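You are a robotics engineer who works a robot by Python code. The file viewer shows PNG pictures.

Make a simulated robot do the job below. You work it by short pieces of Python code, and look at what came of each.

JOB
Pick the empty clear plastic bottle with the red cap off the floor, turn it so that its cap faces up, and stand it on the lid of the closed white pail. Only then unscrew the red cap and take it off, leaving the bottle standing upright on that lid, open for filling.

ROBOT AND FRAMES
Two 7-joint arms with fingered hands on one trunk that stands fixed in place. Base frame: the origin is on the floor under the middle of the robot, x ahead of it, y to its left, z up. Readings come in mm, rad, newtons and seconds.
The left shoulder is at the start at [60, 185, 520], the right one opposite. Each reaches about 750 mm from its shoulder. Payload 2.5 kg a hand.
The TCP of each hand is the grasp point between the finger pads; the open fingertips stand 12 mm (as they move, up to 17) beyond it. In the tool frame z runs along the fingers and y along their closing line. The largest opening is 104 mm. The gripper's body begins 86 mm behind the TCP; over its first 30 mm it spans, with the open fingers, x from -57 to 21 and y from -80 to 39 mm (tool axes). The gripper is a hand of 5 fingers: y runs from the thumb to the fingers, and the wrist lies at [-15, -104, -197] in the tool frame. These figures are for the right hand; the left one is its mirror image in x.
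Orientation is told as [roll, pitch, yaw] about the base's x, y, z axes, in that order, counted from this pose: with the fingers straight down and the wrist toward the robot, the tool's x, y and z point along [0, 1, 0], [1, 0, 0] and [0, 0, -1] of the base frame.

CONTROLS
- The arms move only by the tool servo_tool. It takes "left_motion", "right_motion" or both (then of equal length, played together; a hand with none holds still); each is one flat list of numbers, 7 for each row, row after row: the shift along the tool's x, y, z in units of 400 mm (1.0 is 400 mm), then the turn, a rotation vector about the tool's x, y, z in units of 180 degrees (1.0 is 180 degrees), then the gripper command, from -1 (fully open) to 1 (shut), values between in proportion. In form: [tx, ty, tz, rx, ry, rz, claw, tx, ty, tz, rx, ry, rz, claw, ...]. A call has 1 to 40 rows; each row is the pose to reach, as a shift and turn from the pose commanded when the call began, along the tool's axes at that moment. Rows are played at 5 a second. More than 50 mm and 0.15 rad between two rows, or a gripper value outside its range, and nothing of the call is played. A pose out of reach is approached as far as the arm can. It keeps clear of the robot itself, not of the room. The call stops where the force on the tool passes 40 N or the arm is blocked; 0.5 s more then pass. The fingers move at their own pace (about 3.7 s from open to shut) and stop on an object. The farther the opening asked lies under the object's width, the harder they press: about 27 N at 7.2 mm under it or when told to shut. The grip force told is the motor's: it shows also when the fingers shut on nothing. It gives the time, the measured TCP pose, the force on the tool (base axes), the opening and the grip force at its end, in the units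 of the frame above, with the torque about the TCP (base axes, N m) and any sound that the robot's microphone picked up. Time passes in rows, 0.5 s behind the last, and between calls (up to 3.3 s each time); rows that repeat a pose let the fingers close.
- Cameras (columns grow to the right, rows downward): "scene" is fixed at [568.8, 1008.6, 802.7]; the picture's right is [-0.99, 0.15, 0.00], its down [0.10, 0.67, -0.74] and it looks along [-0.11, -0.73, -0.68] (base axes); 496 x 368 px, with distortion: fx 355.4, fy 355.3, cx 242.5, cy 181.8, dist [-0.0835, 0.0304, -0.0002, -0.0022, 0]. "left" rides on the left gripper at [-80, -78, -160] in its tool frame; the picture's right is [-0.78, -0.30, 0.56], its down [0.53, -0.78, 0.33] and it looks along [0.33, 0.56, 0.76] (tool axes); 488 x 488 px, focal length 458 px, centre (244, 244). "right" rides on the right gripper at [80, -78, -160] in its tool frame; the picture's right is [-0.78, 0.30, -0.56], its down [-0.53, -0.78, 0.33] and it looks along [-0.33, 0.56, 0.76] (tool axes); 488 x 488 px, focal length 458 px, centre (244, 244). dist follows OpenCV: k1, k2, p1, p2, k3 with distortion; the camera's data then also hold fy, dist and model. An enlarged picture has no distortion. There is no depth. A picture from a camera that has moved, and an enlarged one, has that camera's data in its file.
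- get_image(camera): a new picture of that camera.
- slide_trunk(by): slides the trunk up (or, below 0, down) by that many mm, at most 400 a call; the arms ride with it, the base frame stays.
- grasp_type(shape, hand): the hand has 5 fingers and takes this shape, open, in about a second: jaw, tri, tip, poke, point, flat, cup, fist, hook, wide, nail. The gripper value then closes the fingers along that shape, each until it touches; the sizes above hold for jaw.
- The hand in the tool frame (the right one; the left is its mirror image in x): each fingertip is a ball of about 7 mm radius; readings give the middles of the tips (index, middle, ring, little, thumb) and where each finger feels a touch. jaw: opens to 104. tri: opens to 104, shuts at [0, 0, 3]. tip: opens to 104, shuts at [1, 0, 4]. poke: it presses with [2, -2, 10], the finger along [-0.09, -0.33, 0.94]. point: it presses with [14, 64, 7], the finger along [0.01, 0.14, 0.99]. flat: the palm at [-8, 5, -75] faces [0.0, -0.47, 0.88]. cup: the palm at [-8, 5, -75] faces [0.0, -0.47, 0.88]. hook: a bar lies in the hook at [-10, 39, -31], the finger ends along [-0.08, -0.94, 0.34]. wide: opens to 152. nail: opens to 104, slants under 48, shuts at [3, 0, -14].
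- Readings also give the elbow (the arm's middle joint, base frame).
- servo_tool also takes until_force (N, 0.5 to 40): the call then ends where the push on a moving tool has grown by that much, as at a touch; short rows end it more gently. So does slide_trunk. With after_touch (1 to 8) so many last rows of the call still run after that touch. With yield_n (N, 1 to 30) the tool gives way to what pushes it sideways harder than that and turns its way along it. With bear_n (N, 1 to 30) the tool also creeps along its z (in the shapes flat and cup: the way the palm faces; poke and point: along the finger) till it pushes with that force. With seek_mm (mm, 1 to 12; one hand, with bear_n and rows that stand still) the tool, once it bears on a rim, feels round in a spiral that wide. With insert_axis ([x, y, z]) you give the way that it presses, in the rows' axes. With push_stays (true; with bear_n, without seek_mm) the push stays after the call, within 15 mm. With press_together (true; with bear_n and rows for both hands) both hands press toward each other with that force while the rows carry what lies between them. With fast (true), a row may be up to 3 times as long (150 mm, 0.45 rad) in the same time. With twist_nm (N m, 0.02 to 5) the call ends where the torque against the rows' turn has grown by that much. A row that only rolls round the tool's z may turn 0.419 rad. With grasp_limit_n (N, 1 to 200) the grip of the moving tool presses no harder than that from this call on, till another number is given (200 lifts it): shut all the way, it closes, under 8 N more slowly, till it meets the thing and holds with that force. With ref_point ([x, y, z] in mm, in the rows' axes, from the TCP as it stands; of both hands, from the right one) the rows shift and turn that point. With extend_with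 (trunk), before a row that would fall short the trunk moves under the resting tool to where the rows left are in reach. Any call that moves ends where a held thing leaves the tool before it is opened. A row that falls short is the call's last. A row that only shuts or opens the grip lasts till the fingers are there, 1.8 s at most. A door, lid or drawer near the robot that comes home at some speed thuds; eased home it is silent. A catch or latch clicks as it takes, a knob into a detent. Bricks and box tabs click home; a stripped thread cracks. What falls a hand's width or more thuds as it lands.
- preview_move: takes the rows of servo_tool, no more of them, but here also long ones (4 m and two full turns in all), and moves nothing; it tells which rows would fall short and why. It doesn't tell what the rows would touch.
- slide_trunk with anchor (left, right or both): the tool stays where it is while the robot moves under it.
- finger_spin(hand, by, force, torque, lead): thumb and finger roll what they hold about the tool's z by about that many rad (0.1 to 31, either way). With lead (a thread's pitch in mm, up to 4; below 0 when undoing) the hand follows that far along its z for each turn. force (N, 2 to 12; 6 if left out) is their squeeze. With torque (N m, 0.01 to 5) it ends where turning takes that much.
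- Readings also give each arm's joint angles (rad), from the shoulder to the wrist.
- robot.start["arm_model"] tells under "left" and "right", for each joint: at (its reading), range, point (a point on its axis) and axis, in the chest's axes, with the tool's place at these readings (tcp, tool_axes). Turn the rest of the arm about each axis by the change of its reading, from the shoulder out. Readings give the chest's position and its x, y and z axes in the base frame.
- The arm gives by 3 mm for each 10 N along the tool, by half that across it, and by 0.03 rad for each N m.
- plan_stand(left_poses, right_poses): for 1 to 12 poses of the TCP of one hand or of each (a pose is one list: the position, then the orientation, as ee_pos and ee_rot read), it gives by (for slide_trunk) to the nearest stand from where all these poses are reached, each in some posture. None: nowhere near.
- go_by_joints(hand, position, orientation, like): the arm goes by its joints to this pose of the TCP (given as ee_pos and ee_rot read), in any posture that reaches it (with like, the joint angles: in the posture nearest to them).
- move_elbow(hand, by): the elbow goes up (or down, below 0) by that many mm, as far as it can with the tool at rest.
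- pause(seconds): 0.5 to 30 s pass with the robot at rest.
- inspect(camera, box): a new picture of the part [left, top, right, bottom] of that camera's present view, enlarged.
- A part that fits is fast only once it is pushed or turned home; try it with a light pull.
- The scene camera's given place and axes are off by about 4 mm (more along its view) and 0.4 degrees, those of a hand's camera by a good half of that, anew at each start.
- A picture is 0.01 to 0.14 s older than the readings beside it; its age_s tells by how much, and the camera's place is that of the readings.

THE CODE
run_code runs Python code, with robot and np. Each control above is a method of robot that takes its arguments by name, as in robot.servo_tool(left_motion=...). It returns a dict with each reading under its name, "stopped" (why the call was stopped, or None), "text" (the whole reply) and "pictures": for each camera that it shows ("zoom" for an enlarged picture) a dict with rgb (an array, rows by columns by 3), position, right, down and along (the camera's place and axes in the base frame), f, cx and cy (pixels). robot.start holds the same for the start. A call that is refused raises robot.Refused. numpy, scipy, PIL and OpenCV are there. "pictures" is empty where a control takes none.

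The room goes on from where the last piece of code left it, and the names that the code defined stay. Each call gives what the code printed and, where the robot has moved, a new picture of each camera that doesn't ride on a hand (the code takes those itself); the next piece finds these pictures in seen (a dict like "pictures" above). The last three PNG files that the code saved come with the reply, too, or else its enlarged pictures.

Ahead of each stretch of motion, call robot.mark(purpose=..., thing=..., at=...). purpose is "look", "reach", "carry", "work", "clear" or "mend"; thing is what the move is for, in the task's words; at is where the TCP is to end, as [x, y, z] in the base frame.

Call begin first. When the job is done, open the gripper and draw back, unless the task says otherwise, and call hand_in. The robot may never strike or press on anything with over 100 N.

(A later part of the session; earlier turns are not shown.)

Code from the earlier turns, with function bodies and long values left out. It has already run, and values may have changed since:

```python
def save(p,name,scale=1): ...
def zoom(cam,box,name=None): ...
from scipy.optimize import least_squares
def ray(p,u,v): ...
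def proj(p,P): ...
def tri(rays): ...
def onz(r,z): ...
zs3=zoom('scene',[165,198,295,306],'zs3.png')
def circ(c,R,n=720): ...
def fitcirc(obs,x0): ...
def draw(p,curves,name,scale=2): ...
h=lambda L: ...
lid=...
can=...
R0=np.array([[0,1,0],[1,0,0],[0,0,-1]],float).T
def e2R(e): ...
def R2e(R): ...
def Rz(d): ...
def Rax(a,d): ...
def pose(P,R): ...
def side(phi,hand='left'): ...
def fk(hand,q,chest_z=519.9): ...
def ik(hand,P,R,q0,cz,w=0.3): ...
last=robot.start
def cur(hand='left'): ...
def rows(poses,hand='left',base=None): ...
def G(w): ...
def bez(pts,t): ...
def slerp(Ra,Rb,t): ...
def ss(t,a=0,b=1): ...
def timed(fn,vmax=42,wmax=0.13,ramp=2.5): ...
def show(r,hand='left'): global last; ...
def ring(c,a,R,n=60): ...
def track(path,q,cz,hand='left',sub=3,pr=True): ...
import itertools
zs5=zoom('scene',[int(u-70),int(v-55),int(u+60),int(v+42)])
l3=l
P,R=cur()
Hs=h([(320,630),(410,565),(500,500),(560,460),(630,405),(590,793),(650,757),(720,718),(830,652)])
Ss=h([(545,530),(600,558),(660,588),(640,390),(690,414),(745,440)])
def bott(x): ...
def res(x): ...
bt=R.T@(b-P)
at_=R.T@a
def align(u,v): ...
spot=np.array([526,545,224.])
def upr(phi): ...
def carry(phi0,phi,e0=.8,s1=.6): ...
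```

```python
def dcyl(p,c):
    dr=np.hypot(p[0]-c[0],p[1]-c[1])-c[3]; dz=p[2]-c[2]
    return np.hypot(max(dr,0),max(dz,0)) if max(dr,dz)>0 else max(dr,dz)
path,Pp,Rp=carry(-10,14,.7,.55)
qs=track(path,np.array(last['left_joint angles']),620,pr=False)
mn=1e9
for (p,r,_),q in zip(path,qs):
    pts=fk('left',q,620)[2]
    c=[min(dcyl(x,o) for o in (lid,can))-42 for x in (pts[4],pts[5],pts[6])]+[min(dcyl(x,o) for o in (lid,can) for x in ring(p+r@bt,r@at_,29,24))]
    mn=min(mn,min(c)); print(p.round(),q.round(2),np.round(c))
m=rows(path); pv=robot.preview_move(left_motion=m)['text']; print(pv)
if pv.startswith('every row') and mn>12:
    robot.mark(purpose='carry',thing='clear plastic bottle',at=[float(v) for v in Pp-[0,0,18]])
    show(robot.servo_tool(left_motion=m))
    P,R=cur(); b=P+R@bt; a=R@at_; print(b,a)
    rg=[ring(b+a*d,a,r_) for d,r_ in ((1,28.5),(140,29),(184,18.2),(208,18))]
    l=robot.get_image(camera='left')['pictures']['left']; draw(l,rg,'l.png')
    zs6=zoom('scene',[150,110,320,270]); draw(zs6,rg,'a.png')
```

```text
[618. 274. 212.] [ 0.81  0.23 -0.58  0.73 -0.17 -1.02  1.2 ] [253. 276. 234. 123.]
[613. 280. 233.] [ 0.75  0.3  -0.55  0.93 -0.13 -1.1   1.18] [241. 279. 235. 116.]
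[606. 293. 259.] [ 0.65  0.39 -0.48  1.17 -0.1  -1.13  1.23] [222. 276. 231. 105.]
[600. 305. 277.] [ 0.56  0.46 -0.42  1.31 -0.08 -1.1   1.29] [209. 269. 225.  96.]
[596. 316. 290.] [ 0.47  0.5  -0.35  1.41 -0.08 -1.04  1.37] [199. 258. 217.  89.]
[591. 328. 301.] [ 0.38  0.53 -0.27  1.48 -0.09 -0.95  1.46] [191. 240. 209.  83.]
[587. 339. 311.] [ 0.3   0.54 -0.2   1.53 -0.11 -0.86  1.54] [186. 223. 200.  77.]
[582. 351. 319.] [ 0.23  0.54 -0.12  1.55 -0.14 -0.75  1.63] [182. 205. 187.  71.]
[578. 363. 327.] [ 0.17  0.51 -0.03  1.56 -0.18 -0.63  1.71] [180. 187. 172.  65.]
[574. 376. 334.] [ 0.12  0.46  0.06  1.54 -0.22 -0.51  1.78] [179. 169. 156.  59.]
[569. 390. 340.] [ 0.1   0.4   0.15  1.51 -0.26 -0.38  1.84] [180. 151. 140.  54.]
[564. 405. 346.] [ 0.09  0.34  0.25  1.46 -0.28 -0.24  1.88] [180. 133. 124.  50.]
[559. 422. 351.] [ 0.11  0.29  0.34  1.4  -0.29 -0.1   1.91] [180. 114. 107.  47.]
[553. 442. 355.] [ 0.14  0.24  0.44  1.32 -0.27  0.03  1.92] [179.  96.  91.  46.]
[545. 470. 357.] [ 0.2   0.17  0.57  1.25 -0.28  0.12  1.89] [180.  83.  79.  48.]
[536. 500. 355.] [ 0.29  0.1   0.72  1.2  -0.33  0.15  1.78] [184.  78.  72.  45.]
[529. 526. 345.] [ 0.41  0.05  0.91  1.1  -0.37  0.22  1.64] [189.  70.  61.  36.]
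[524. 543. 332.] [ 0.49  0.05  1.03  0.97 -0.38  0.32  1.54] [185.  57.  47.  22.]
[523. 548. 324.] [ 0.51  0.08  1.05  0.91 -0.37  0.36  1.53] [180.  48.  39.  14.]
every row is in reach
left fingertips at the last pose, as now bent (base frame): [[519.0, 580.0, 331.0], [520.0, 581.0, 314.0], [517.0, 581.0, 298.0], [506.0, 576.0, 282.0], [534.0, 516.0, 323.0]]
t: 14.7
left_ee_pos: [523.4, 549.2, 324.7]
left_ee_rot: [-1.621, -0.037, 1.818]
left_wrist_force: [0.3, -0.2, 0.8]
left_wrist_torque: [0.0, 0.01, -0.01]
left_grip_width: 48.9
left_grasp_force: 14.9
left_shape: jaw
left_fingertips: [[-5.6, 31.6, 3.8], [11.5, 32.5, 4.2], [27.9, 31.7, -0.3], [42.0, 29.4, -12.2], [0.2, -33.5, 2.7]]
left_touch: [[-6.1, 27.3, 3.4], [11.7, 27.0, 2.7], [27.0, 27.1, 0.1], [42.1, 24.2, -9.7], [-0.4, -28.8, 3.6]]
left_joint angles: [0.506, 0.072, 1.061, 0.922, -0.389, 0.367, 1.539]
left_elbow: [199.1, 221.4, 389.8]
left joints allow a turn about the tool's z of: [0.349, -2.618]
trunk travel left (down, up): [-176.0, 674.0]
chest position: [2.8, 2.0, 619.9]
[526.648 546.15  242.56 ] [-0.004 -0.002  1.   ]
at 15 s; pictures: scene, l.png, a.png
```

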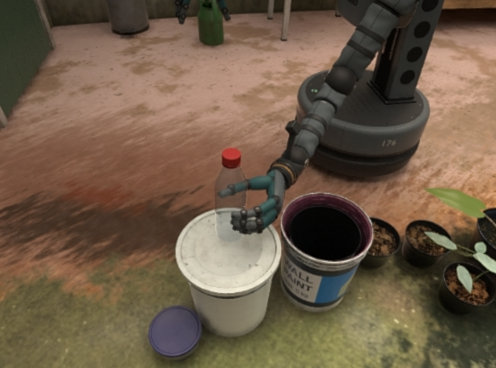

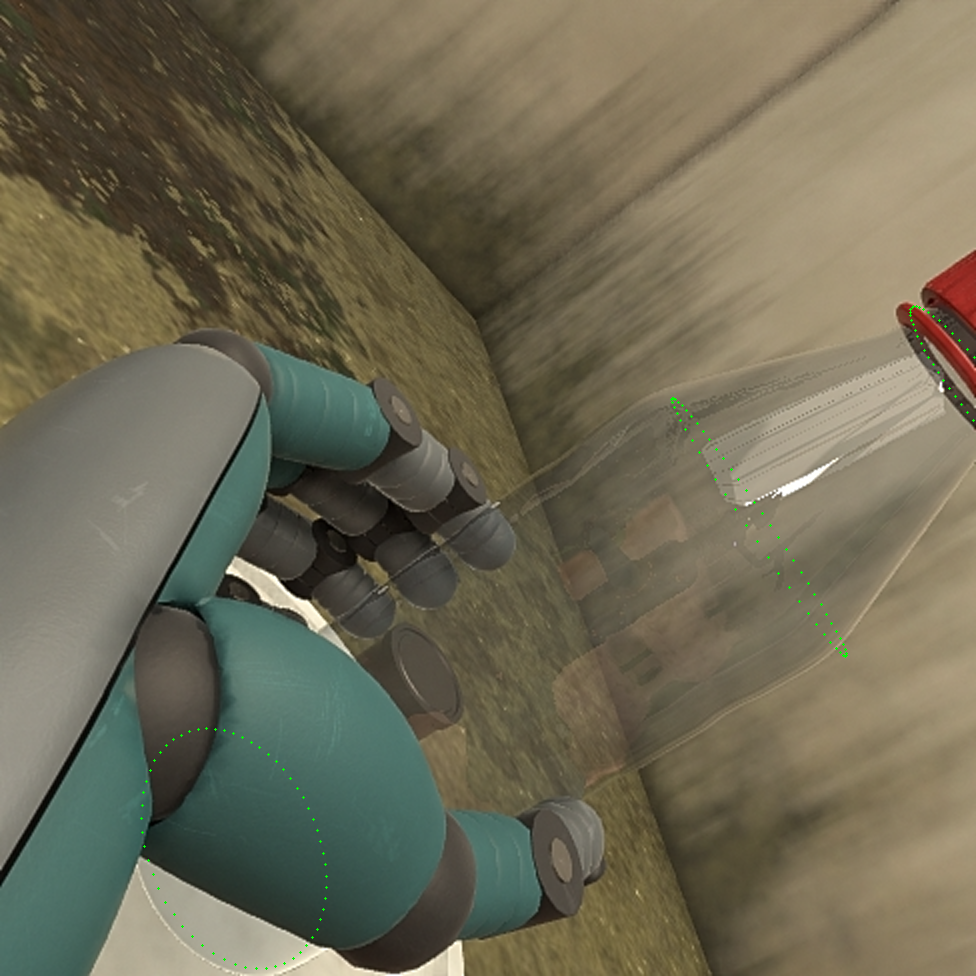

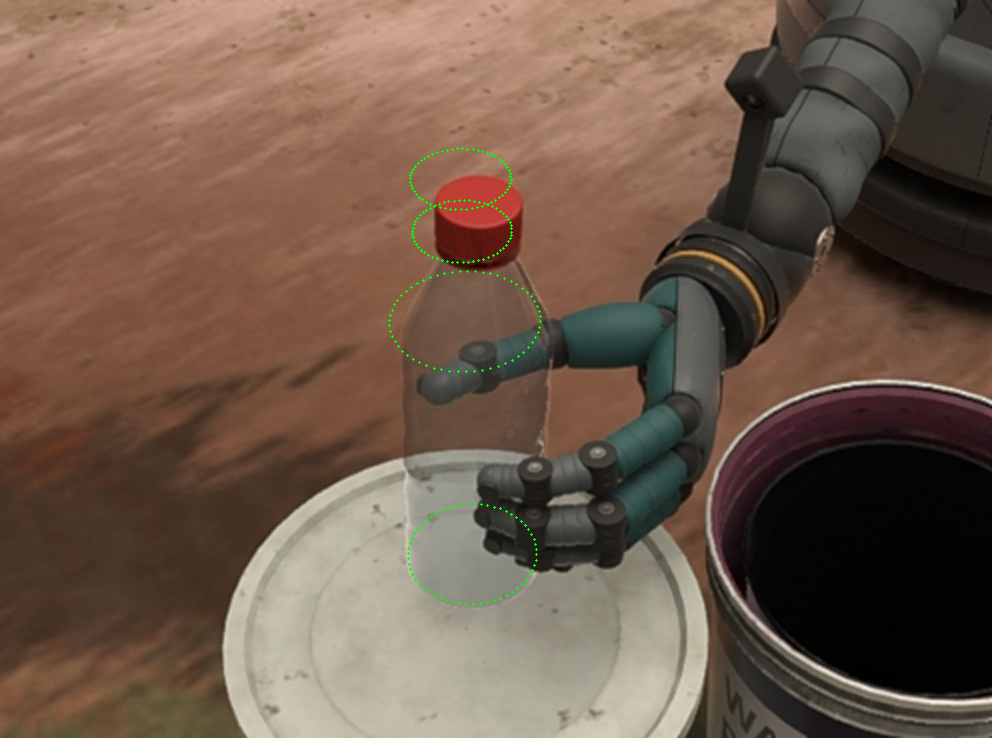

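```python
P5=np.array([619.8,271.5,203.5]); R5=e2R([-0.001,-0.137,0.739]); P6,R6=cur()
def bot2(x,P,R):
    a=R@np.array([-1,x[3],x[4]]); a/=np.linalg.norm(a); return P+R@x[:3],a
def dl(r,b,a):
    o,d=r; n=np.cross(d,a); n/=np.linalg.norm(n); return abs((o-b)@n)
def res(x):
    # x: base(3), dir(2), Rbody, scene shift(3), d_ring, R_ring, d_top, R_cap
    sh=x[6:9]; out=[]
    b,a=bot2(x,P5,R5)
    for u,v in Hs: out.append(dl(ray(l3,u,v),b,a)-x[5])
    r_=ray(l3,903/2-.5,303/2-.5); out.append(2*(dl(r_,b,a)-x[10])); Q,_=tri([r_,(b,a)]); out.append((Q-b)@a-x[9])
    for u,v in h([(140,865),(160,912),(200,952),(255,974)]):
        o,d=ray(l3,u,v); t=((b+a*2-o)@a)/(d@a); out.append(.5*(np.linalg.norm(o+t*d-b-a*2)-(x[5]-1)))
    for u,v in Ss: out.append(.7*(dl(ray(zs5,u,v),b+sh,a)-x[5]))
    for dd,(u,v) in zip((1,x[9],x[11]-8),h([(708,517),(338,334),(311,323)])): out+=list(.7*(proj(zs5,b+sh+a*dd)[0]-[u,v]))
    b,a=bot2(x,P6,R6); b=b+sh
    for u,v in h([(402,370),(404,450),(406,540),(552,350),(548,420)]): out.append(dl(ray(zs6,u,v),b,a)-x[5])
    for u,v in h([(435,205),(523,205)]): out.append(2*(dl(ray(zs6,u,v),b,a)-x[12]))
    out+=list(proj(zs6,b+a*x[11])[0]-h([(479,201)])[0])
    return out+list(sh*.3)+[(x[10]-x[12])*3]
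f=least_squares(res,[80,0,0,0,0,29,0,0,0,182,16,204,16]); print(f.x,np.degrees(f.x[3:5]),f.fun.round(1))
b,a=bot2(f.x,P6,R6); print(b,a,np.degrees(a[:2]))
```

```text
[ 74.507 -11.447  -5.626   0.058   0.021  28.62    3.663  12.711  -4.621 177.452  15.027 202.279  15.304] [3.312 1.229] [-0.1 -0.3 -0.5 -1.2 -0.6 -0.4 -0.4 -0.  -0.1 -1.2 -1.3  0.9  1.   0.4  0.1  0.5  0.4  0.2 -0.  -0.1  0.   1.2  0.4  1.8  0.2  0.  -1.5  0.   0.1
  0.3  0.6  0.7  0.1  1.1 -0.3  0.4  1.1  3.8 -1.4 -0.8]
[523.7   540.328 249.633] [-0.033  0.013  0.999] [-1.886  0.749]
at 15 s; pictures: none, as the robot has not moved
```

```python
P,R=cur(); Rn=align(np.array([-0.033,0.010,0.9994]),np.array([0,0,1.]))@R
path=[(P-[0,0,dz],slerp(R,Rn,min(1,dz/10)),1) for dz in (5,10,13,16,18,20,22,24,26,28,30,32)]
robot.mark(purpose='carry',thing='clear plastic bottle',at=[523.,549.,304.])
show(robot.servo_tool(left_motion=rows(path),until_force=2.0))
l=robot.get_image(camera='left')['pictures']['left']; save(l,'l.png',2)
zs7=zoom('scene',[170,135,300,265]); save(zs7,'a.png',2)
```

```text
t: 16.5
left_ee_pos: [522.5, 549.6, 308.4]
left_ee_rot: [-1.592, -0.055, 1.817]
left_wrist_force: [-0.1, 0.5, 0.6]
left_wrist_torque: [0.04, 0.03, 0.02]
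left_grip_width: 48.9
left_grasp_force: 15.2
left_shape: jaw
left_fingertips: [[-5.6, 31.6, 3.8], [11.5, 32.5, 4.2], [27.9, 31.7, -0.3], [42.0, 29.4, -12.2], [-1.0, -34.5, 3.2]]
left_touch: [[-5.3, 28.4, 3.0], [11.1, 27.4, 3.5], [27.3, 25.9, -0.1], [41.9, 23.8, -10.0], [-0.8, -28.7, 4.7]]
left_joint angles: [0.529, 0.094, 1.112, 0.824, -0.445, 0.429, 1.522]
left_elbow: [202.4, 227.2, 394.6]
left joints allow a turn about the tool's z of: [0.349, -2.443]
trunk travel left (down, up): [-176.0, 674.0]
chest position: [1.8, 1.5, 620.2]
stopped in row 7 (left hand): the force on the tool changed by as much as was asked; the commanded pose now lies on the row's line, as far along as the tool got
at 16 s; pictures: scene, l.png, a.png
```

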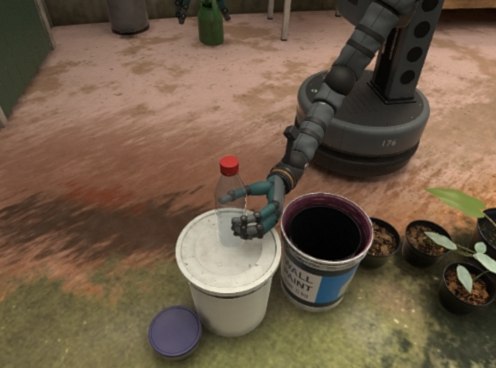

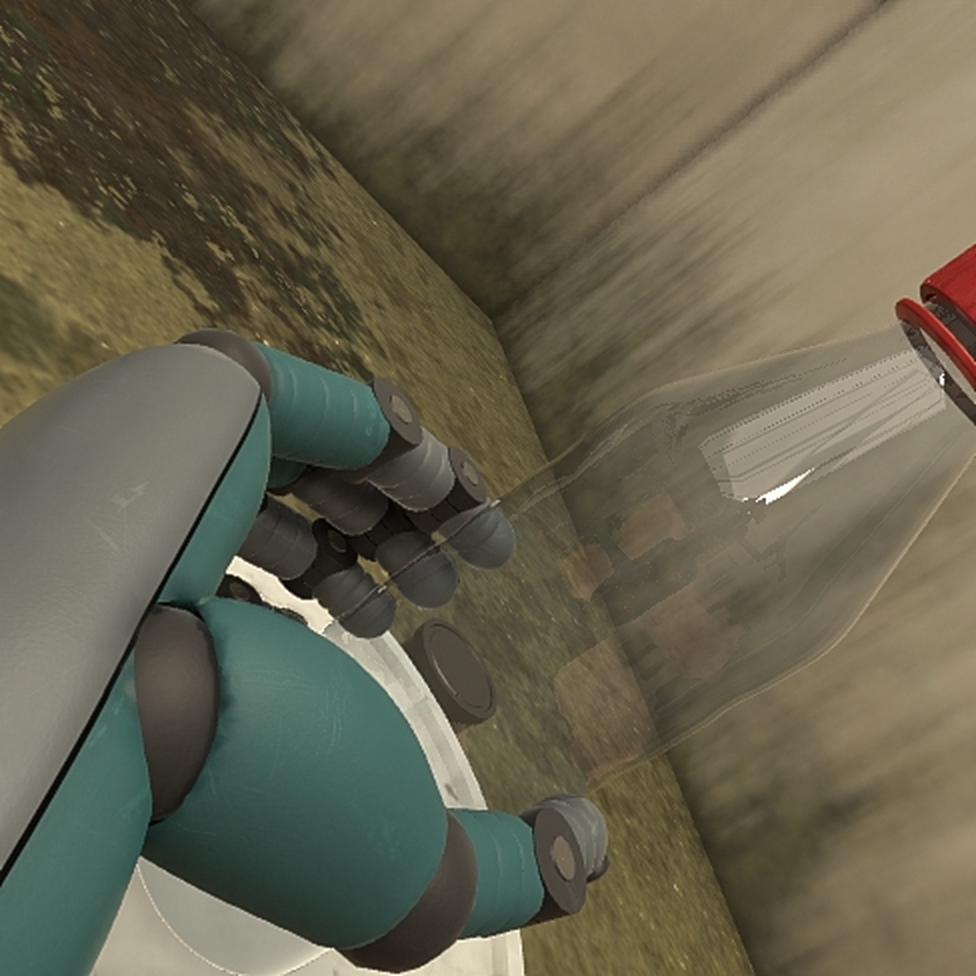

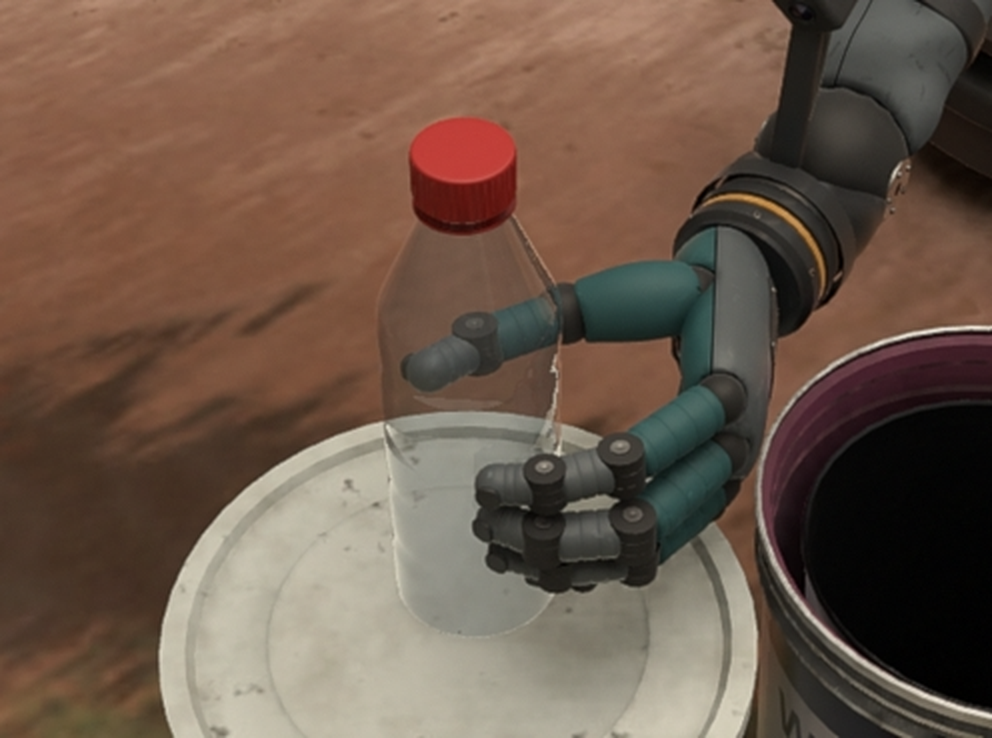

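```python
P,R=cur(); bc=(P+R@[0,-0.7,3])[:2]; print(bc)
HS=[((-6,58,3),9),((11,58,4),9),((27,60,0),9),((43,57,-19),9),((0,-60,2),9),((0,-58,-25),11),((0,-52,-55),14),((0,-42,-90),18)]
HS+=[((x,y,z),11) for x in (-10,11,30,47) for y,z in ((64,-25),(58,-48),(35,-70))]+[((x,y,z),18) for x in (-8,15,40) for y,z in ((10,-92),(-20,-112))]+[((15,-70,-153),42),((15,-104,-197),42),((-80,-78,-160),25)]
def dbot(p,top=431):
    r=np.hypot(*(p[:2]-bc)); prof=[(29,z) for z in range(226,370,6)]+[(29-14*t,368+37*t) for t in np.linspace(0,1,8)]+[(15.5,z) for z in np.linspace(405,top,6)]
    return min(np.hypot(max(r-a,0),p[2]-z) for a,z in prof)
def clear(p,r,HS=HS): return min(min(dbot(p+r@np.array(c)),dcyl(p+r@np.array(c),lid),dcyl(p+r@np.array(c),can))-rad for c,rad in HS)
Pc=np.r_[bc,462]; Rc=Rz(10)@R0
qn=np.array(last['left_joint angles'])
cands={}
for back,up,r0,r1 in itertools.product((50,90),(20,90),(.1,.3),(.8,1)):
    pts=[P,P-R[:,2]*back+[0,0,up],Pc+[-back*.7,-back*.4,25],Pc]
    pa=timed(lambda t:(bez(pts,t),slerp(R,Rc,ss(t,r0,r1)),-1),vmax=30,wmax=0.14)
    qs=track(pa,qn,620,pr=False,sub=2); cands[(back,up,r0,r1)]=pa
    print((back,up,r0,r1),len(pa),qs[-1].round(2),'step',np.abs(np.diff(qs,axis=0)).max().round(2),'clear',round(min(clear(p,r) for p,r,_ in pa[1:]),1),robot.preview_move(left_motion=rows(pa))['text'][:60].split('\n')[0])
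```

```text
[525.58 549.65]
(50, 20, 0.1, 0.8) 19 [-1.15  2.12  0.77  0.63  2.3  -0.89 -0.42] step 1.06 clear -2.0 every row is in reach
(50, 20, 0.1, 1) 18 [-1.15  2.12  0.77  0.63  2.3  -0.89 -0.42] step 0.69 clear 5.5 every row is in reach
(50, 20, 0.3, 0.8) 20 [-1.15  2.12  0.77  0.63  2.3  -0.89 -0.42] step 0.72 clear 4.8 every row is in reach
(50, 20, 0.3, 1) 20 [-1.15  2.12  0.77  0.63  2.3  -0.89 -0.42] step 0.59 clear 16.8 every row is in reach
(50, 90, 0.1, 0.8) 20 [-1.15  2.12  0.77  0.63  2.3  -0.89 -0.42] step 0.61 clear 8.5 every row is in reach
(50, 90, 0.1, 1) 19 [-1.15  2.12  0.77  0.63  2.3  -0.89 -0.42] step 0.57 clear 17.9 every row is in reach
(50, 90, 0.3, 0.8) 21 [-1.15  2.12  0.77  0.63  2.3  -0.89 -0.42] step 0.45 clear 20.1 every row is in reach
(50, 90, 0.3, 1) 21 [-1.15  2.12  0.77  0.63  2.3  -0.89 -0.42] step 0.44 clear 21.4 every row is in reach
(90, 20, 0.1, 0.8) 20 [-1.15  2.12  0.77  0.63  2.3  -0.89 -0.42] step 0.75 clear -8.5 every row is in reach
(90, 20, 0.1, 1) 19 [-1.15  2.12  0.77  0.63  2.3  -0.89 -0.42] step 0.66 clear 4.9 every row is in reach
(90, 20, 0.3, 0.8) 22 [-1.15  2.12  0.77  0.63  2.3  -0.89 -0.42] step 0.63 clear -0.6 every row is in reach
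(90, 20, 0.3, 1) 20 [-1.15  2.12  0.77  0.63  2.3  -0.89 -0.42] step 0.5 clear 16.6 every row is in reach
(90, 90, 0.1, 0.8) 21 [-1.15  2.12  0.77  0.63  2.3  -0.89 -0.42] step 0.57 clear 7.4 every row is in reach
(90, 90, 0.1, 1) 20 [-1.15  2.12  0.77  0.63  2.3  -0.89 -0.42] step 0.47 clear 20.6 every row is in reach
(90, 90, 0.3, 0.8) 22 [-1.15  2.12  0.77  0.63  2.3  -0.89 -0.42] step 0.45 clear 17.1 every row is in reach
(90, 90, 0.3, 1) 21 [-1.15  2.12  0.77  0.63  2.3  -0.89 -0.42] step 0.4 clear 23.1 every row is in reach
at 16 s; pictures: scene
```

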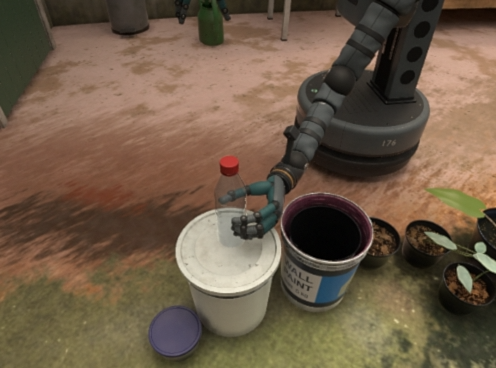

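```python
_=track(cands[(90,90,.3,1)],qn,620,sub=2)
for qg in ([1.2,0.7,0.4,0.6,0.3,-1.3,-0.3],[1.3,0.6,1.0,0.6,0.,-1.3,-0.3],[1.3,0.9,-.6,0.6,1.,-1.3,-0.3]):
    q,e=ik('left',Pc,Rc,np.array(qg),620); print(q,e,fk('left',q,620)[2][3])
```

```text
[517. 548. 314.] [ 0.5   0.07  1.09  0.9  -0.45  0.38  1.55] 0.0 elbow [197. 222. 390.]
[504. 545. 329.] [ 0.43  0.02  1.04  1.08 -0.44  0.28  1.61] 0.0 elbow [183. 208. 380.]
[488. 539. 353.] [ 0.34 -0.02  0.97  1.29 -0.43  0.14  1.67] 0.0 elbow [162. 196. 369.]
[475. 534. 379.] [ 0.27 -0.04  0.9   1.47 -0.4   0.01  1.71] 0.0 elbow [145. 190. 363.]
[468. 530. 404.] [ 0.16  0.04  0.79  1.62 -0.34 -0.15  1.72] 0.0 elbow [117. 209. 356.]
[467. 529. 416.] [ 0.04  0.19  0.68  1.69 -0.25 -0.27  1.72] 0.0 elbow [ 85. 248. 358.]
[467. 528. 424.] [-0.07  0.35  0.61  1.73 -0.14 -0.35  1.72] 0.0 elbow [ 59. 288. 370.]
[468. 528. 431.] [-0.17  0.52  0.57  1.75 -0.02 -0.4   1.7 ] 0.0 elbow [ 39. 328. 392.]
[470. 528. 437.] [-0.26  0.69  0.54  1.75  0.1  -0.42  1.69] 0.0 elbow [ 24. 365. 422.]
[471. 528. 442.] [-0.37  0.87  0.54  1.74  0.22 -0.42  1.67] 0.0 elbow [ 16. 398. 459.]
[473. 528. 446.] [-0.51  1.05  0.56  1.72  0.36 -0.39  1.64] 0.0 elbow [ 14. 424. 502.]
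[476. 528. 450.] [-0.7   1.21  0.65  1.68  0.54 -0.35  1.56] 0.0 elbow [ 19. 442. 546.]
[478. 529. 454.] [-0.92  1.33  0.82  1.62  0.83 -0.32  1.3 ] 0.1 elbow [ 29. 450. 579.]
[481. 530. 457.] [-1.    1.4   0.93  1.56  1.19 -0.38  0.9 ] 0.1 elbow [ 41. 453. 594.]
[485. 531. 460.] [-1.    1.47  0.96  1.48  1.42 -0.48  0.6 ] 0.0 elbow [ 57. 455. 604.]
[489. 532. 463.] [-0.99  1.55  0.96  1.38  1.57 -0.58  0.38] 0.0 elbow [ 75. 455. 616.]
[494. 534. 465.] [-0.99  1.64  0.96  1.27  1.69 -0.67  0.21] 0.0 elbow [ 97. 453. 630.]
[500. 537. 466.] [-1.03  1.76  0.97  1.14  1.8  -0.76  0.04] 0.0 elbow [122. 447. 644.]
[508. 541. 466.] [-1.09  1.89  0.99  0.96  1.91 -0.85 -0.14] 0.0 elbow [154. 436. 656.]
[519. 546. 464.] [-1.15  2.02  0.94  0.75  2.07 -0.9  -0.31] 0.1 elbow [186. 420. 663.]
[526. 550. 462.] [-1.15  2.12  0.77  0.63  2.3  -0.89 -0.42] 0.1 elbow [205. 408. 669.]
[ 1.26   0.742  0.285  0.628  0.294 -1.435 -0.587] 0.0002096365492965949 [252.041 371.1   578.613]
[ 1.344  0.618  0.683  0.628 -0.134 -1.447 -0.736] 0.0002161451688204995 [271.117 351.187 587.305]
[ 1.31   0.983 -0.552  0.628  1.044 -1.274 -0.38 ] 0.00010078767565398553 [217.679 403.43  595.593]
at 16 s; pictures: none, as the robot has not moved
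```

```python
Rtop=Rz(104)@R0
cands={}
for back,(a0,a1),(b0,b1) in itertools.product((0,30),((.2,.7),(.3,.9),(.5,1)),((0,.6),(.3,1),(.6,1))):
    pts=[P,P-R[:,2]*back+[0,0,90],Pc+[-back*.3,-back*.2,10],Pc]
    pa=timed(lambda t:(bez(pts,t),Rz(-94*ss(t,b0,b1))@slerp(R,Rtop,ss(t,a0,a1)),-1),vmax=30,wmax=0.14)
    qs=track(pa,qn,620,pr=False,sub=2); k=(back,a0,a1,b0,b1); cands[k]=pa
    print(k,len(pa),qs[-1].round(2),'q2max',np.array(qs)[:,1].max().round(2),'step',np.abs(np.diff(qs,axis=0)).max().round(2),'clear',round(min(clear(p,r) for p,r,_ in pa[1:]),1),robot.preview_move(left_motion=rows(pa))['text'][:90].split('\n')[0])
```

```text
(0, 0.2, 0.7, 0, 0.6) 21 [ 1.53  1.08 -1.2   0.63 -1.65  1.13  2.81] q2max 1.08 step 0.37 clear 19.2 left hand would fall short: row 10, 11, 12, 13, 14, 15, 16, 17, 18 (row 10: the arm is str
(0, 0.2, 0.7, 0.3, 1) 23 [ 1.25  0.76  0.23  0.63  0.35 -1.43 -0.57] q2max 0.76 step 0.3 clear 20.3 every row is in reach
(0, 0.2, 0.7, 0.6, 1) 27 [ 1.33  0.64  0.61  0.63 -0.06 -1.45 -0.71] q2max 0.64 step 0.4 clear 20.3 every row is in reach
(0, 0.3, 0.9, 0, 0.6) 23 [ 1.52  1.08 -1.2   0.63 -1.65  1.13  2.81] q2max 1.08 step 0.3 clear 19.2 left hand would fall short: row 8, 9, 10, 11, 12, 13, 14, 15, 16, 17, 18, 19, 20, 21 (row 
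(0, 0.3, 0.9, 0.3, 1) 22 [ 1.27  0.94 -0.36  0.63  0.9  -1.32 -0.41] q2max 1.07 step 0.26 clear 20.3 every row is in reach
(0, 0.3, 0.9, 0.6, 1) 25 [ 1.28  0.7   0.43  0.63  0.15 -1.45 -0.64] q2max 0.7 step 0.28 clear 20.3 every row is in reach
(0, 0.5, 1, 0, 0.6) 25 [ 1.56  1.08 -1.29  0.63 -1.6   1.11  2.81] q2max 1.08 step 0.39 clear 19.2 left hand would fall short: row 8, 9, 10, 11, 12, 13, 14, 15, 16, 17, 18, 19, 20, 21, 22, 
(0, 0.5, 1, 0.3, 1) 23 [ 1.82  1.08 -1.91  0.63 -1.2   0.98  2.79] q2max 1.39 step 0.42 clear 20.3 every row is in reach
(0, 0.5, 1, 0.6, 1) 23 [ 1.24  0.85 -0.05  0.63  0.62 -1.38 -0.48] q2max 0.87 step 0.27 clear 20.3 every row is in reach
(30, 0.2, 0.7, 0, 0.6) 22 [ 1.51  1.07 -1.17  0.63 -1.67  1.14  2.81] q2max 1.15 step 0.37 clear 9.8 left hand would fall short: row 12, 13, 14, 15, 16, 17, 18 (row 12: the arm is stretched; 
(30, 0.2, 0.7, 0.3, 1) 23 [ 1.25  0.78  0.17  0.63  0.42 -1.42 -0.55] q2max 0.78 step 0.31 clear 20.7 every row is in reach
(30, 0.2, 0.7, 0.6, 1) 27 [ 1.3   0.67  0.52  0.63  0.04 -1.45 -0.67] q2max 0.67 step 0.3 clear 20.7 every row is in reach
(30, 0.3, 0.9, 0, 0.6) 23 [ 1.53  1.08 -1.2   0.63 -1.65  1.13  2.81] q2max 1.1 step 0.46 clear 8.9 left hand would fall short: row 9, 10, 11, 12, 13, 14, 15, 16, 17, 18, 19, 20 (row 9: the 
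(30, 0.3, 0.9, 0.3, 1) 22 [ 1.27  0.94 -0.38  0.63  0.91 -1.31 -0.41] q2max 1.12 step 0.26 clear 20.7 every row is in reach
(30, 0.3, 0.9, 0.6, 1) 25 [ 1.27  0.72  0.36  0.63  0.21 -1.44 -0.61] q2max 0.72 step 0.29 clear 20.7 every row is in reach
(30, 0.5, 1, 0, 0.6) 25 [ 1.56  1.08 -1.28  0.63 -1.6   1.11  2.81] q2max 1.08 step 0.45 clear 8.8 left hand would fall short: row 9, 10, 11, 12, 13, 14, 15, 16, 17, 18, 19, 20, 21, 22, 23 
(30, 0.5, 1, 0.3, 1) 23 [ 1.85  1.07 -1.99  0.63 -1.14  0.97  2.78] q2max 1.43 step 0.55 clear 20.7 every row is in reach
(30, 0.5, 1, 0.6, 1) 23 [ 1.24  0.86 -0.08  0.63  0.65 -1.38 -0.47] q2max 0.89 step 0.27 clear 20.7 every row is in reach
at 16 s; pictures: scene
```

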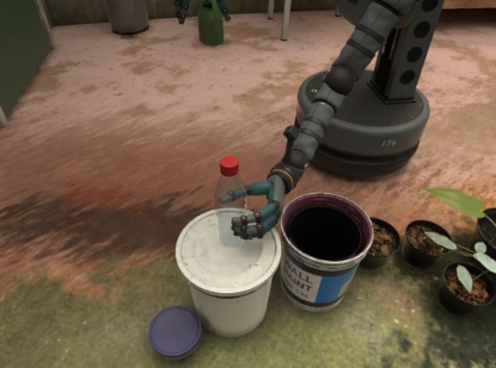

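```python
robot.mark(purpose='clear',thing='clear plastic bottle',at=[float(v) for v in P])
show(robot.servo_tool(left_motion=[0,0,0,0,0,0,-1]))
l=robot.get_image(camera='left')['pictures']['left']; save(l,'l.png',2); l8=l
zs8=zoom('scene',[170,135,300,265]); save(zs8,'a.png',2)
```

```text
t: 18.2
left_ee_pos: [523.0, 549.9, 308.8]
left_ee_rot: [-1.592, -0.054, 1.818]
left_wrist_force: [0.2, 0.0, 0.3]
left_mean force: [-0.14, 0.06, 0.3]
left_wrist_torque: [-0.03, -0.01, -0.01]
left_grip_width: 103.2
left_grasp_force: 0.1
left_shape: jaw
left_fingertips: [[-6.3, 53.8, 4.6], [11.3, 58.4, 3.7], [27.8, 59.4, 0.6], [43.3, 54.5, -18.3], [0.2, -59.9, 2.3]]
left_joint angles: [0.531, 0.094, 1.114, 0.824, -0.445, 0.428, 1.522]
left_elbow: [202.0, 226.9, 392.7]
left joints allow a turn about the tool's z of: [0.349, -2.443]
trunk travel left (down, up): [-176.0, 674.0]
chest position: [1.9, 1.6, 620.2]
at 18 s; pictures: scene, l.png, a.png
```

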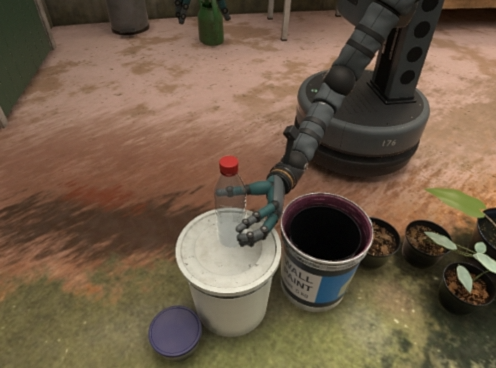

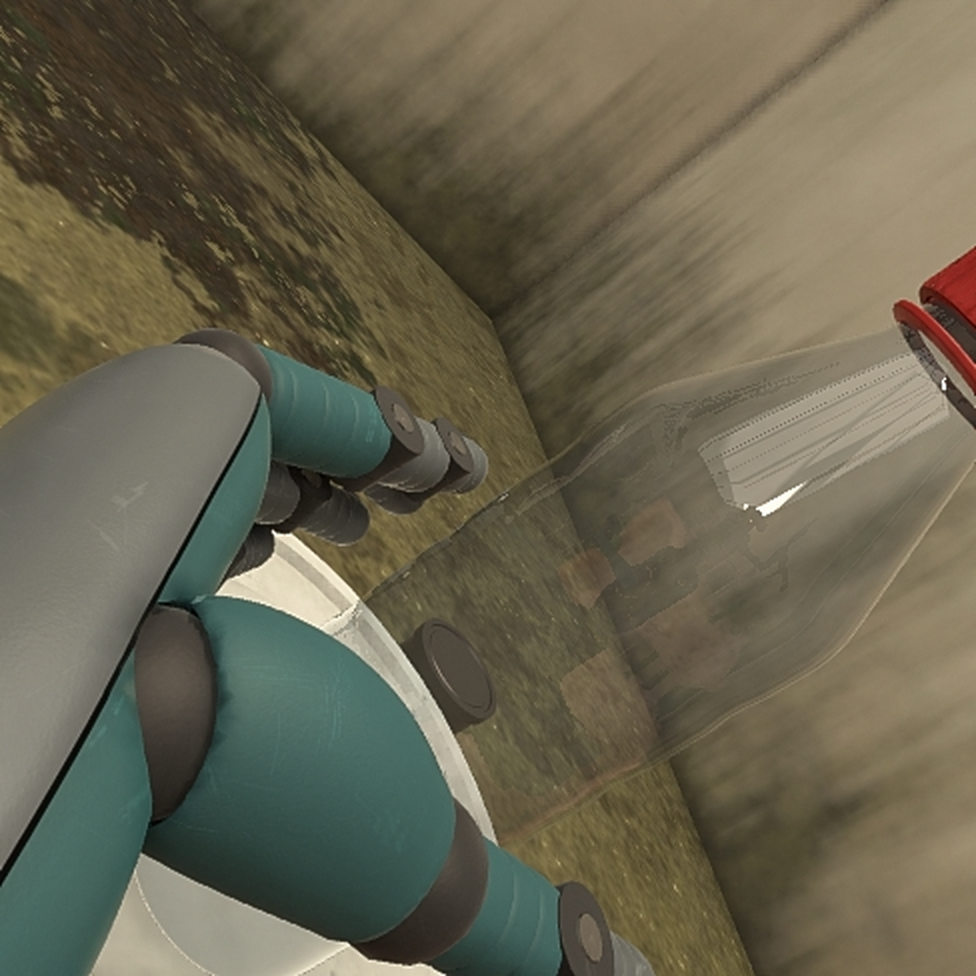

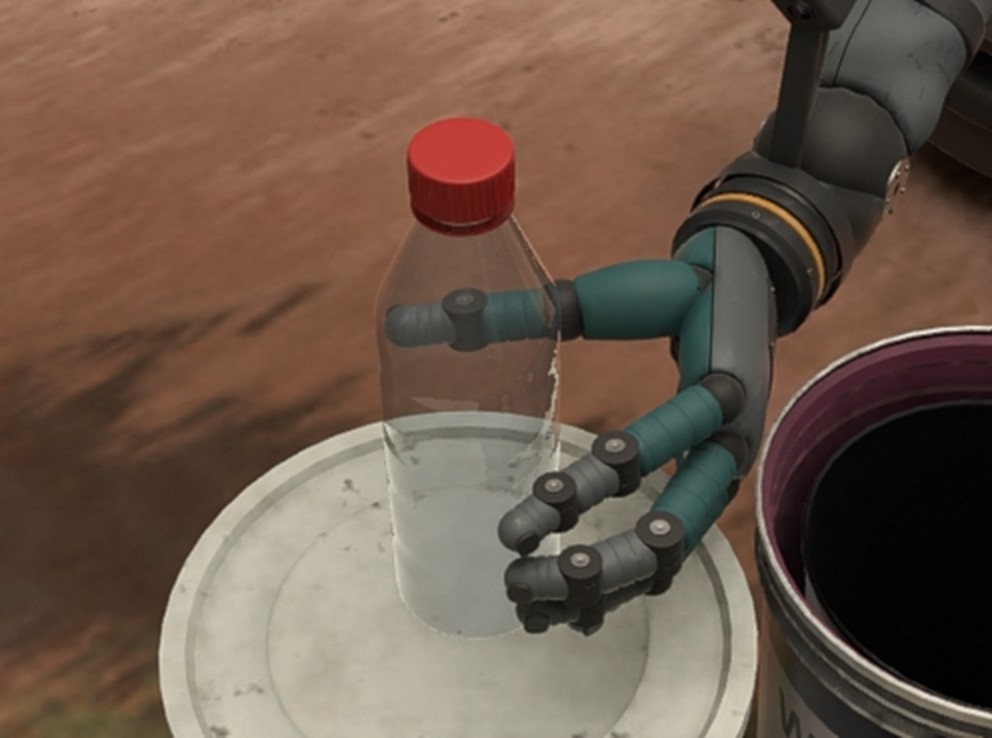

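```python
P,R=cur()
print(tri([ray(zs8,461/2-.5,151/2-.5),(np.r_[bc,0],np.array([0,0,1.]))]))
back=25; Pc=np.r_[bc,464]
pts=[P,P-R[:,2]*back+[0,0,90],Pc+[-back*.3,-back*.2,10],Pc]
pa=timed(lambda t:(bez(pts,t),Rz(-94*ss(t,.3,1))@slerp(R,Rtop,ss(t,.2,.7)),-1),vmax=30,wmax=0.14)
m=rows(pa); pv=robot.preview_move(left_motion=m)['text']; c=min(clear(p,r) for p,r,_ in pa); print(len(pa),c,pv)
if pv.startswith('every row') and c>15:
    robot.mark(purpose='reach',thing='red cap',at=[float(bc[0]),float(bc[1]),425.])
    show(robot.servo_tool(left_motion=m))
    if last['stopped'] is None and np.linalg.norm(cur()[0]-Pc)<6:
        show(robot.grasp_type(shape='tri',hand='left'))
    l=robot.get_image(camera='left')['pictures']['left']; save(l,'l.png',2); l9=l
    zs9=zoom('scene',[180,110,290,192]); save(zs9,'a.png',2)
```

```text
(array([524.968, 549.709, 425.994]), [np.float64(0.615360477772211), np.float64(0.6153604777721197)])
23 20.546202219232516 every row is in reach
left fingertips at the last pose, as now bent (base frame): [[580.0, 551.0, 458.0], [582.0, 569.0, 458.0], [580.0, 586.0, 461.0], [573.0, 600.0, 480.0], [467.0, 538.0, 461.0]]
t: 23.9
left_ee_pos: [525.7, 548.3, 462.3]
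left_ee_rot: [0.002, 0.007, 0.17]
left_wrist_force: [0.2, -0.2, -0.5]
left_wrist_torque: [0.02, 0.0, 0.02]
left_grip_width: 103.2
left_grasp_force: 0.1
left_shape: jaw
left_fingertips: [[-6.3, 53.8, 4.6], [11.3, 58.4, 3.7], [28.2, 59.9, 1.2], [43.3, 54.5, -18.3], [0.2, -59.9, 2.3]]
left_joint angles: [1.229, 0.808, 0.082, 0.66, 0.504, -1.428, -0.51]
left_elbow: [240.5, 380.5, 577.8]
left joints allow a turn about the tool's z of: [0.175, -1.396]
trunk travel left (down, up): [-176.0, 674.0]
chest position: [3.7, 1.1, 621.1]
t: 24.8
left_ee_pos: [525.8, 548.2, 462.5]
left_ee_rot: [0.002, 0.007, 0.17]
left_wrist_force: [0.6, -0.2, 0.0]
left_wrist_torque: [-0.01, -0.02, 0.02]
left_grip_width: 103.2
left_grasp_force: 0.1
left_shape: tri
left_fingertips: [[-7.9, 57.6, 2.8], [9.8, 59.5, 3.3], [25.1, -7.0, -53.3], [36.7, -9.2, -56.0], [0.2, -59.9, 2.3]]
left_joint angles: [1.229, 0.808, 0.082, 0.661, 0.504, -1.428, -0.51]
left_elbow: [240.5, 380.5, 577.8]
trunk travel left (down, up): [-176.0, 674.0]
chest position: [3.7, 1.1, 621.1]
at 25 s; pictures: scene, l.png, a.png
```

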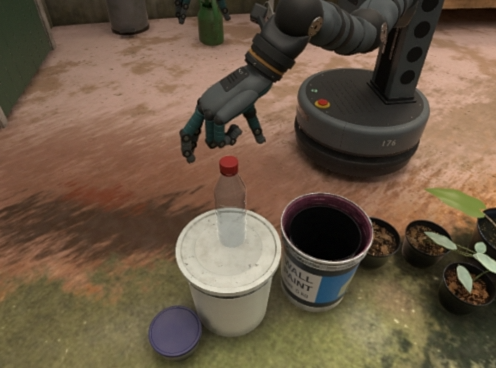

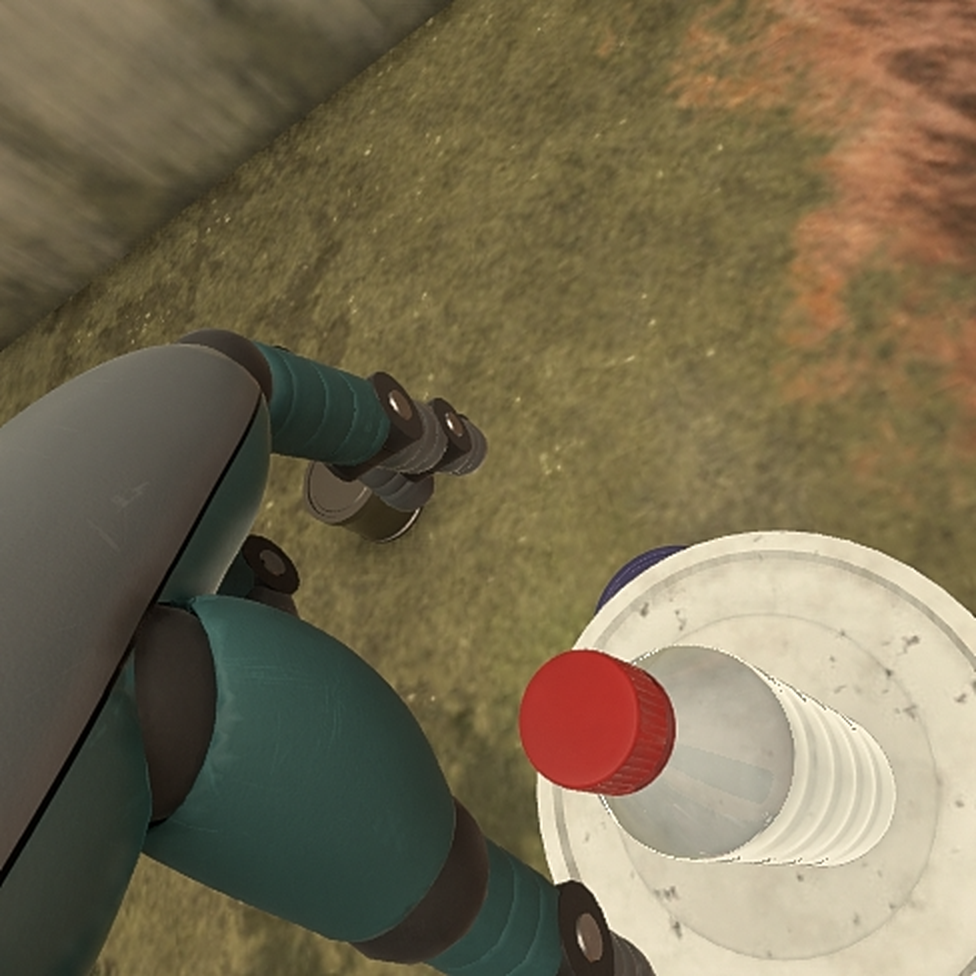

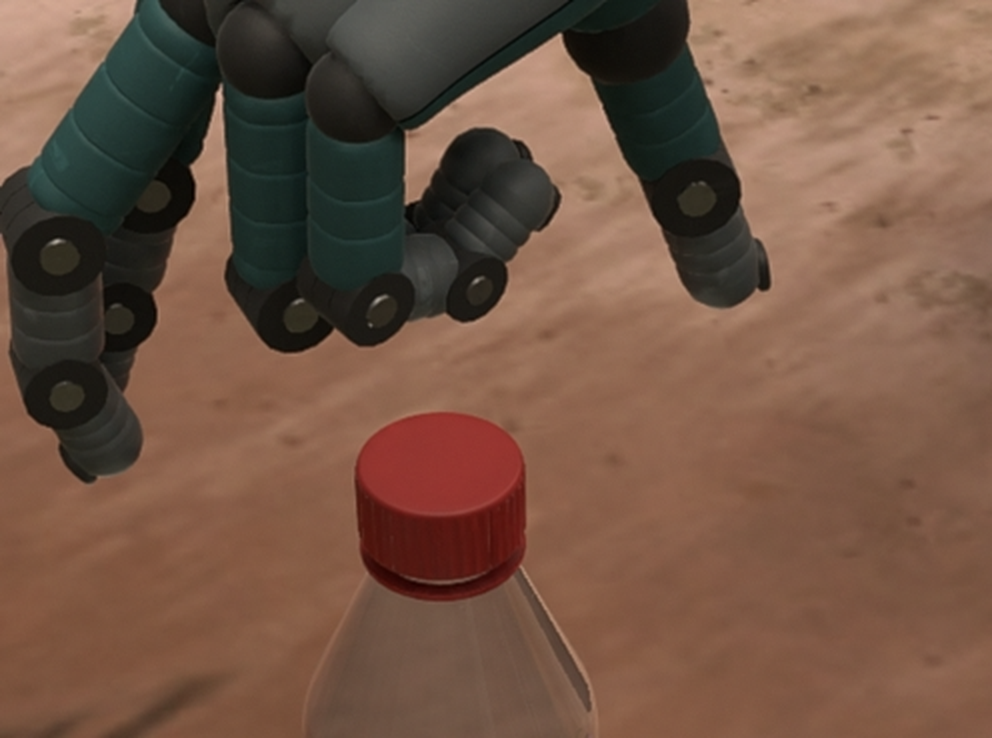

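```python
P,R=cur(); tips=P+np.array(last['left_fingertips'])@R.T
print(proj(zs9,tips)*2+1, proj(l9,tips)*2+1)
r1=ray(zs9,*h([(440.5,464)])[0]); r2=ray(l9,*h([(579,721)])[0])
T,e=tri([r1,r2]); print(T,e,R.T@(T-P))
for z in (422,426,430): print(z,onz(r1,z),onz(r2,z))
# lid in this hand view
lid2,f=fitcirc([(zs3,[(64,185),(243,32),(420,185),(243,323)]),(l9,h([(538,800),(575,645),(680,550),(785,531),(900,563),(970,616),(555,890)]))],[520,560,250,100]); print(lid2,f)
zl9=zoom('left',[240,290,460,450]); 
draw(zl9,[circ(T,15.3,60),circ(T-[0,0,16],15.3,60),circ([T[0],T[1],226],28.6,60)],'l.png')
draw(zs9,[circ(T,15.3,60),circ(T-[0,0,16],15.3,60),tips],'a.png')
```

```text
[[102.496 352.347]
 [113.407 415.48 ]
 [498.106 116.833]
 [532.395 138.059]
 [738.719 251.132]] [[460.622 442.939]
 [405.353 477.274]
 [223.734 716.006]
 [166.168 757.01 ]
 [614.327 977.052]]
[522.295 550.91  426.441] [np.float64(2.1047828066935743), np.float64(2.1047828066934673)] [ 3.191 -2.743 36.086]
422 [523.753 544.615 422.   ] [521.425 553.4   422.   ]
426 [524.227 549.49  426.   ] [520.301 551.433 426.   ]
430 [524.7   554.365 430.   ] [519.177 549.467 430.   ]
[532.098 574.091 229.095 105.333] [ 0.517 -0.079 -1.135 -0.02  -0.22  -1.052 -0.257 -0.424  0.134  0.705  1.83 ]
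at 25 s; pictures: l.png, a.png
```

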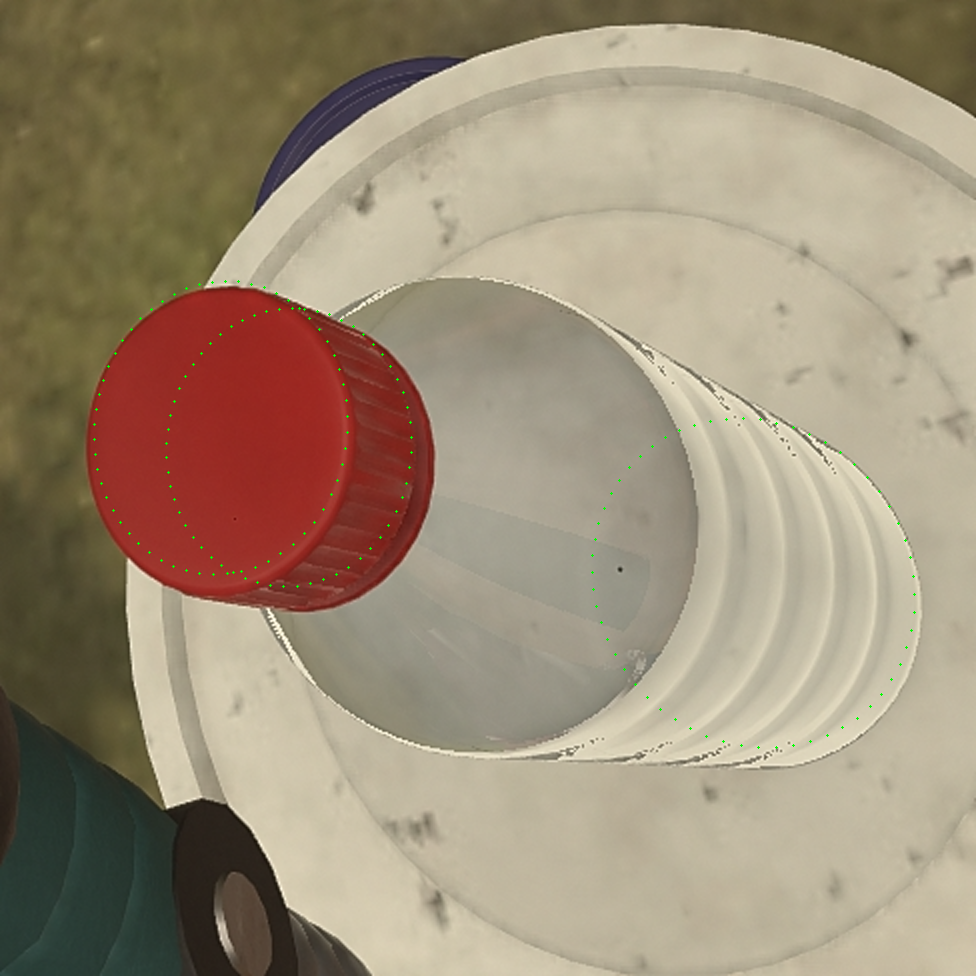

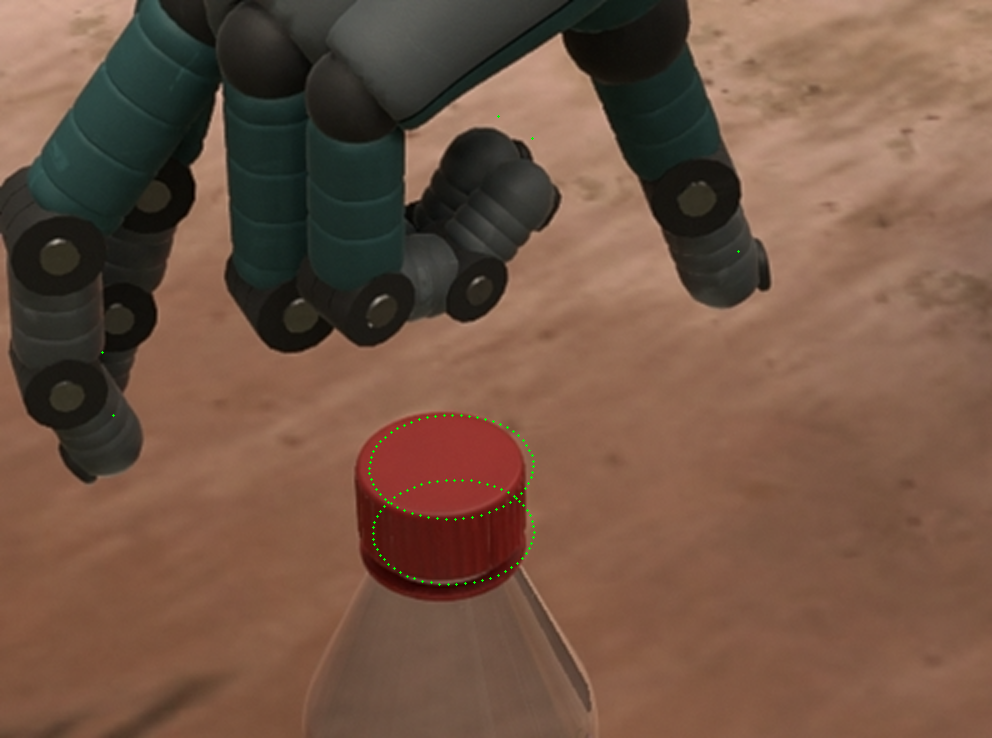

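```python
r1=ray(zs9,*h([(440.5+14,464-26)])[0]); r2=ray(l9,*h([(579+3,721-4)])[0])
T,e=tri([r1,r2]); print(T,e)
Rc=Rz(10)@R0; Pt=np.r_[T[:2],426.0]
pa=[(P+(Pt-P)*np.array([ss(t,0,.6),ss(t,0,.6),ss(t)]),slerp(R,Rc,t),-1+(G(48)+1)*t) for t in np.linspace(.1,1,10)]
robot.mark(purpose='reach',thing='red cap',at=[float(v) for v in Pt])
show(robot.servo_tool(left_motion=rows(pa)))
def look(boxs=[190,128,270,188],boxl=[170,220,350,400],extra=[]):
    global zs_,zl_
    P,R=cur(); tips=P+np.array(last['left_fingertips'])@R.T
    zl_=zoom('left',boxl); zs_=zoom('scene',boxs)
    draw(zl_,[tips]+extra,'l.png'); draw(zs_,[tips]+extra,'a.png')
    print('tips scene',(proj(zs_,tips)*2+1).round().tolist(),'hand',(proj(zl_,tips)*2+1).round().tolist())
look(boxl=[160,230,370,440],extra=[circ(np.r_[cur()[0][:2],T[2]],15.8,60)])
```

```text
[520.508 548.122 430.51 ] [np.float64(0.8173920821887627), np.float64(0.8173920821887878)]
t: 27.3
left_ee_pos: [519.8, 548.3, 425.7]
left_ee_rot: [-0.004, 0.002, 0.169]
left_wrist_force: [0.0, 0.5, -0.8]
left_wrist_torque: [0.04, -0.01, 0.01]
left_grip_width: 65.6
left_grasp_force: 1.3
left_shape: tri
left_fingertips: [[-9.2, 56.5, 4.0], [8.2, 30.9, 4.5], [25.6, -7.7, -54.7], [36.0, -9.0, -62.5], [-1.1, -34.1, 3.0]]
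left_joint angles: [1.061, 0.808, 0.154, 0.747, 0.557, -1.389, -0.504]
left_elbow: [230.7, 377.7, 548.6]
left joints allow a turn about the tool's z of: [0.175, -1.396]
trunk travel left (down, up): [-176.0, 674.0]
chest position: [3.7, 1.1, 621.1]
tips scene [[96.0, 469.0], [311.0, 513.0], [622.0, 177.0], [658.0, 172.0], [746.0, 368.0]] hand [[348.0, -18.0], [290.0, 270.0], [-235.0, 622.0], [-418.0, 689.0], [578.0, 867.0]]
at 28 s; pictures: scene, l.png, a.png
```

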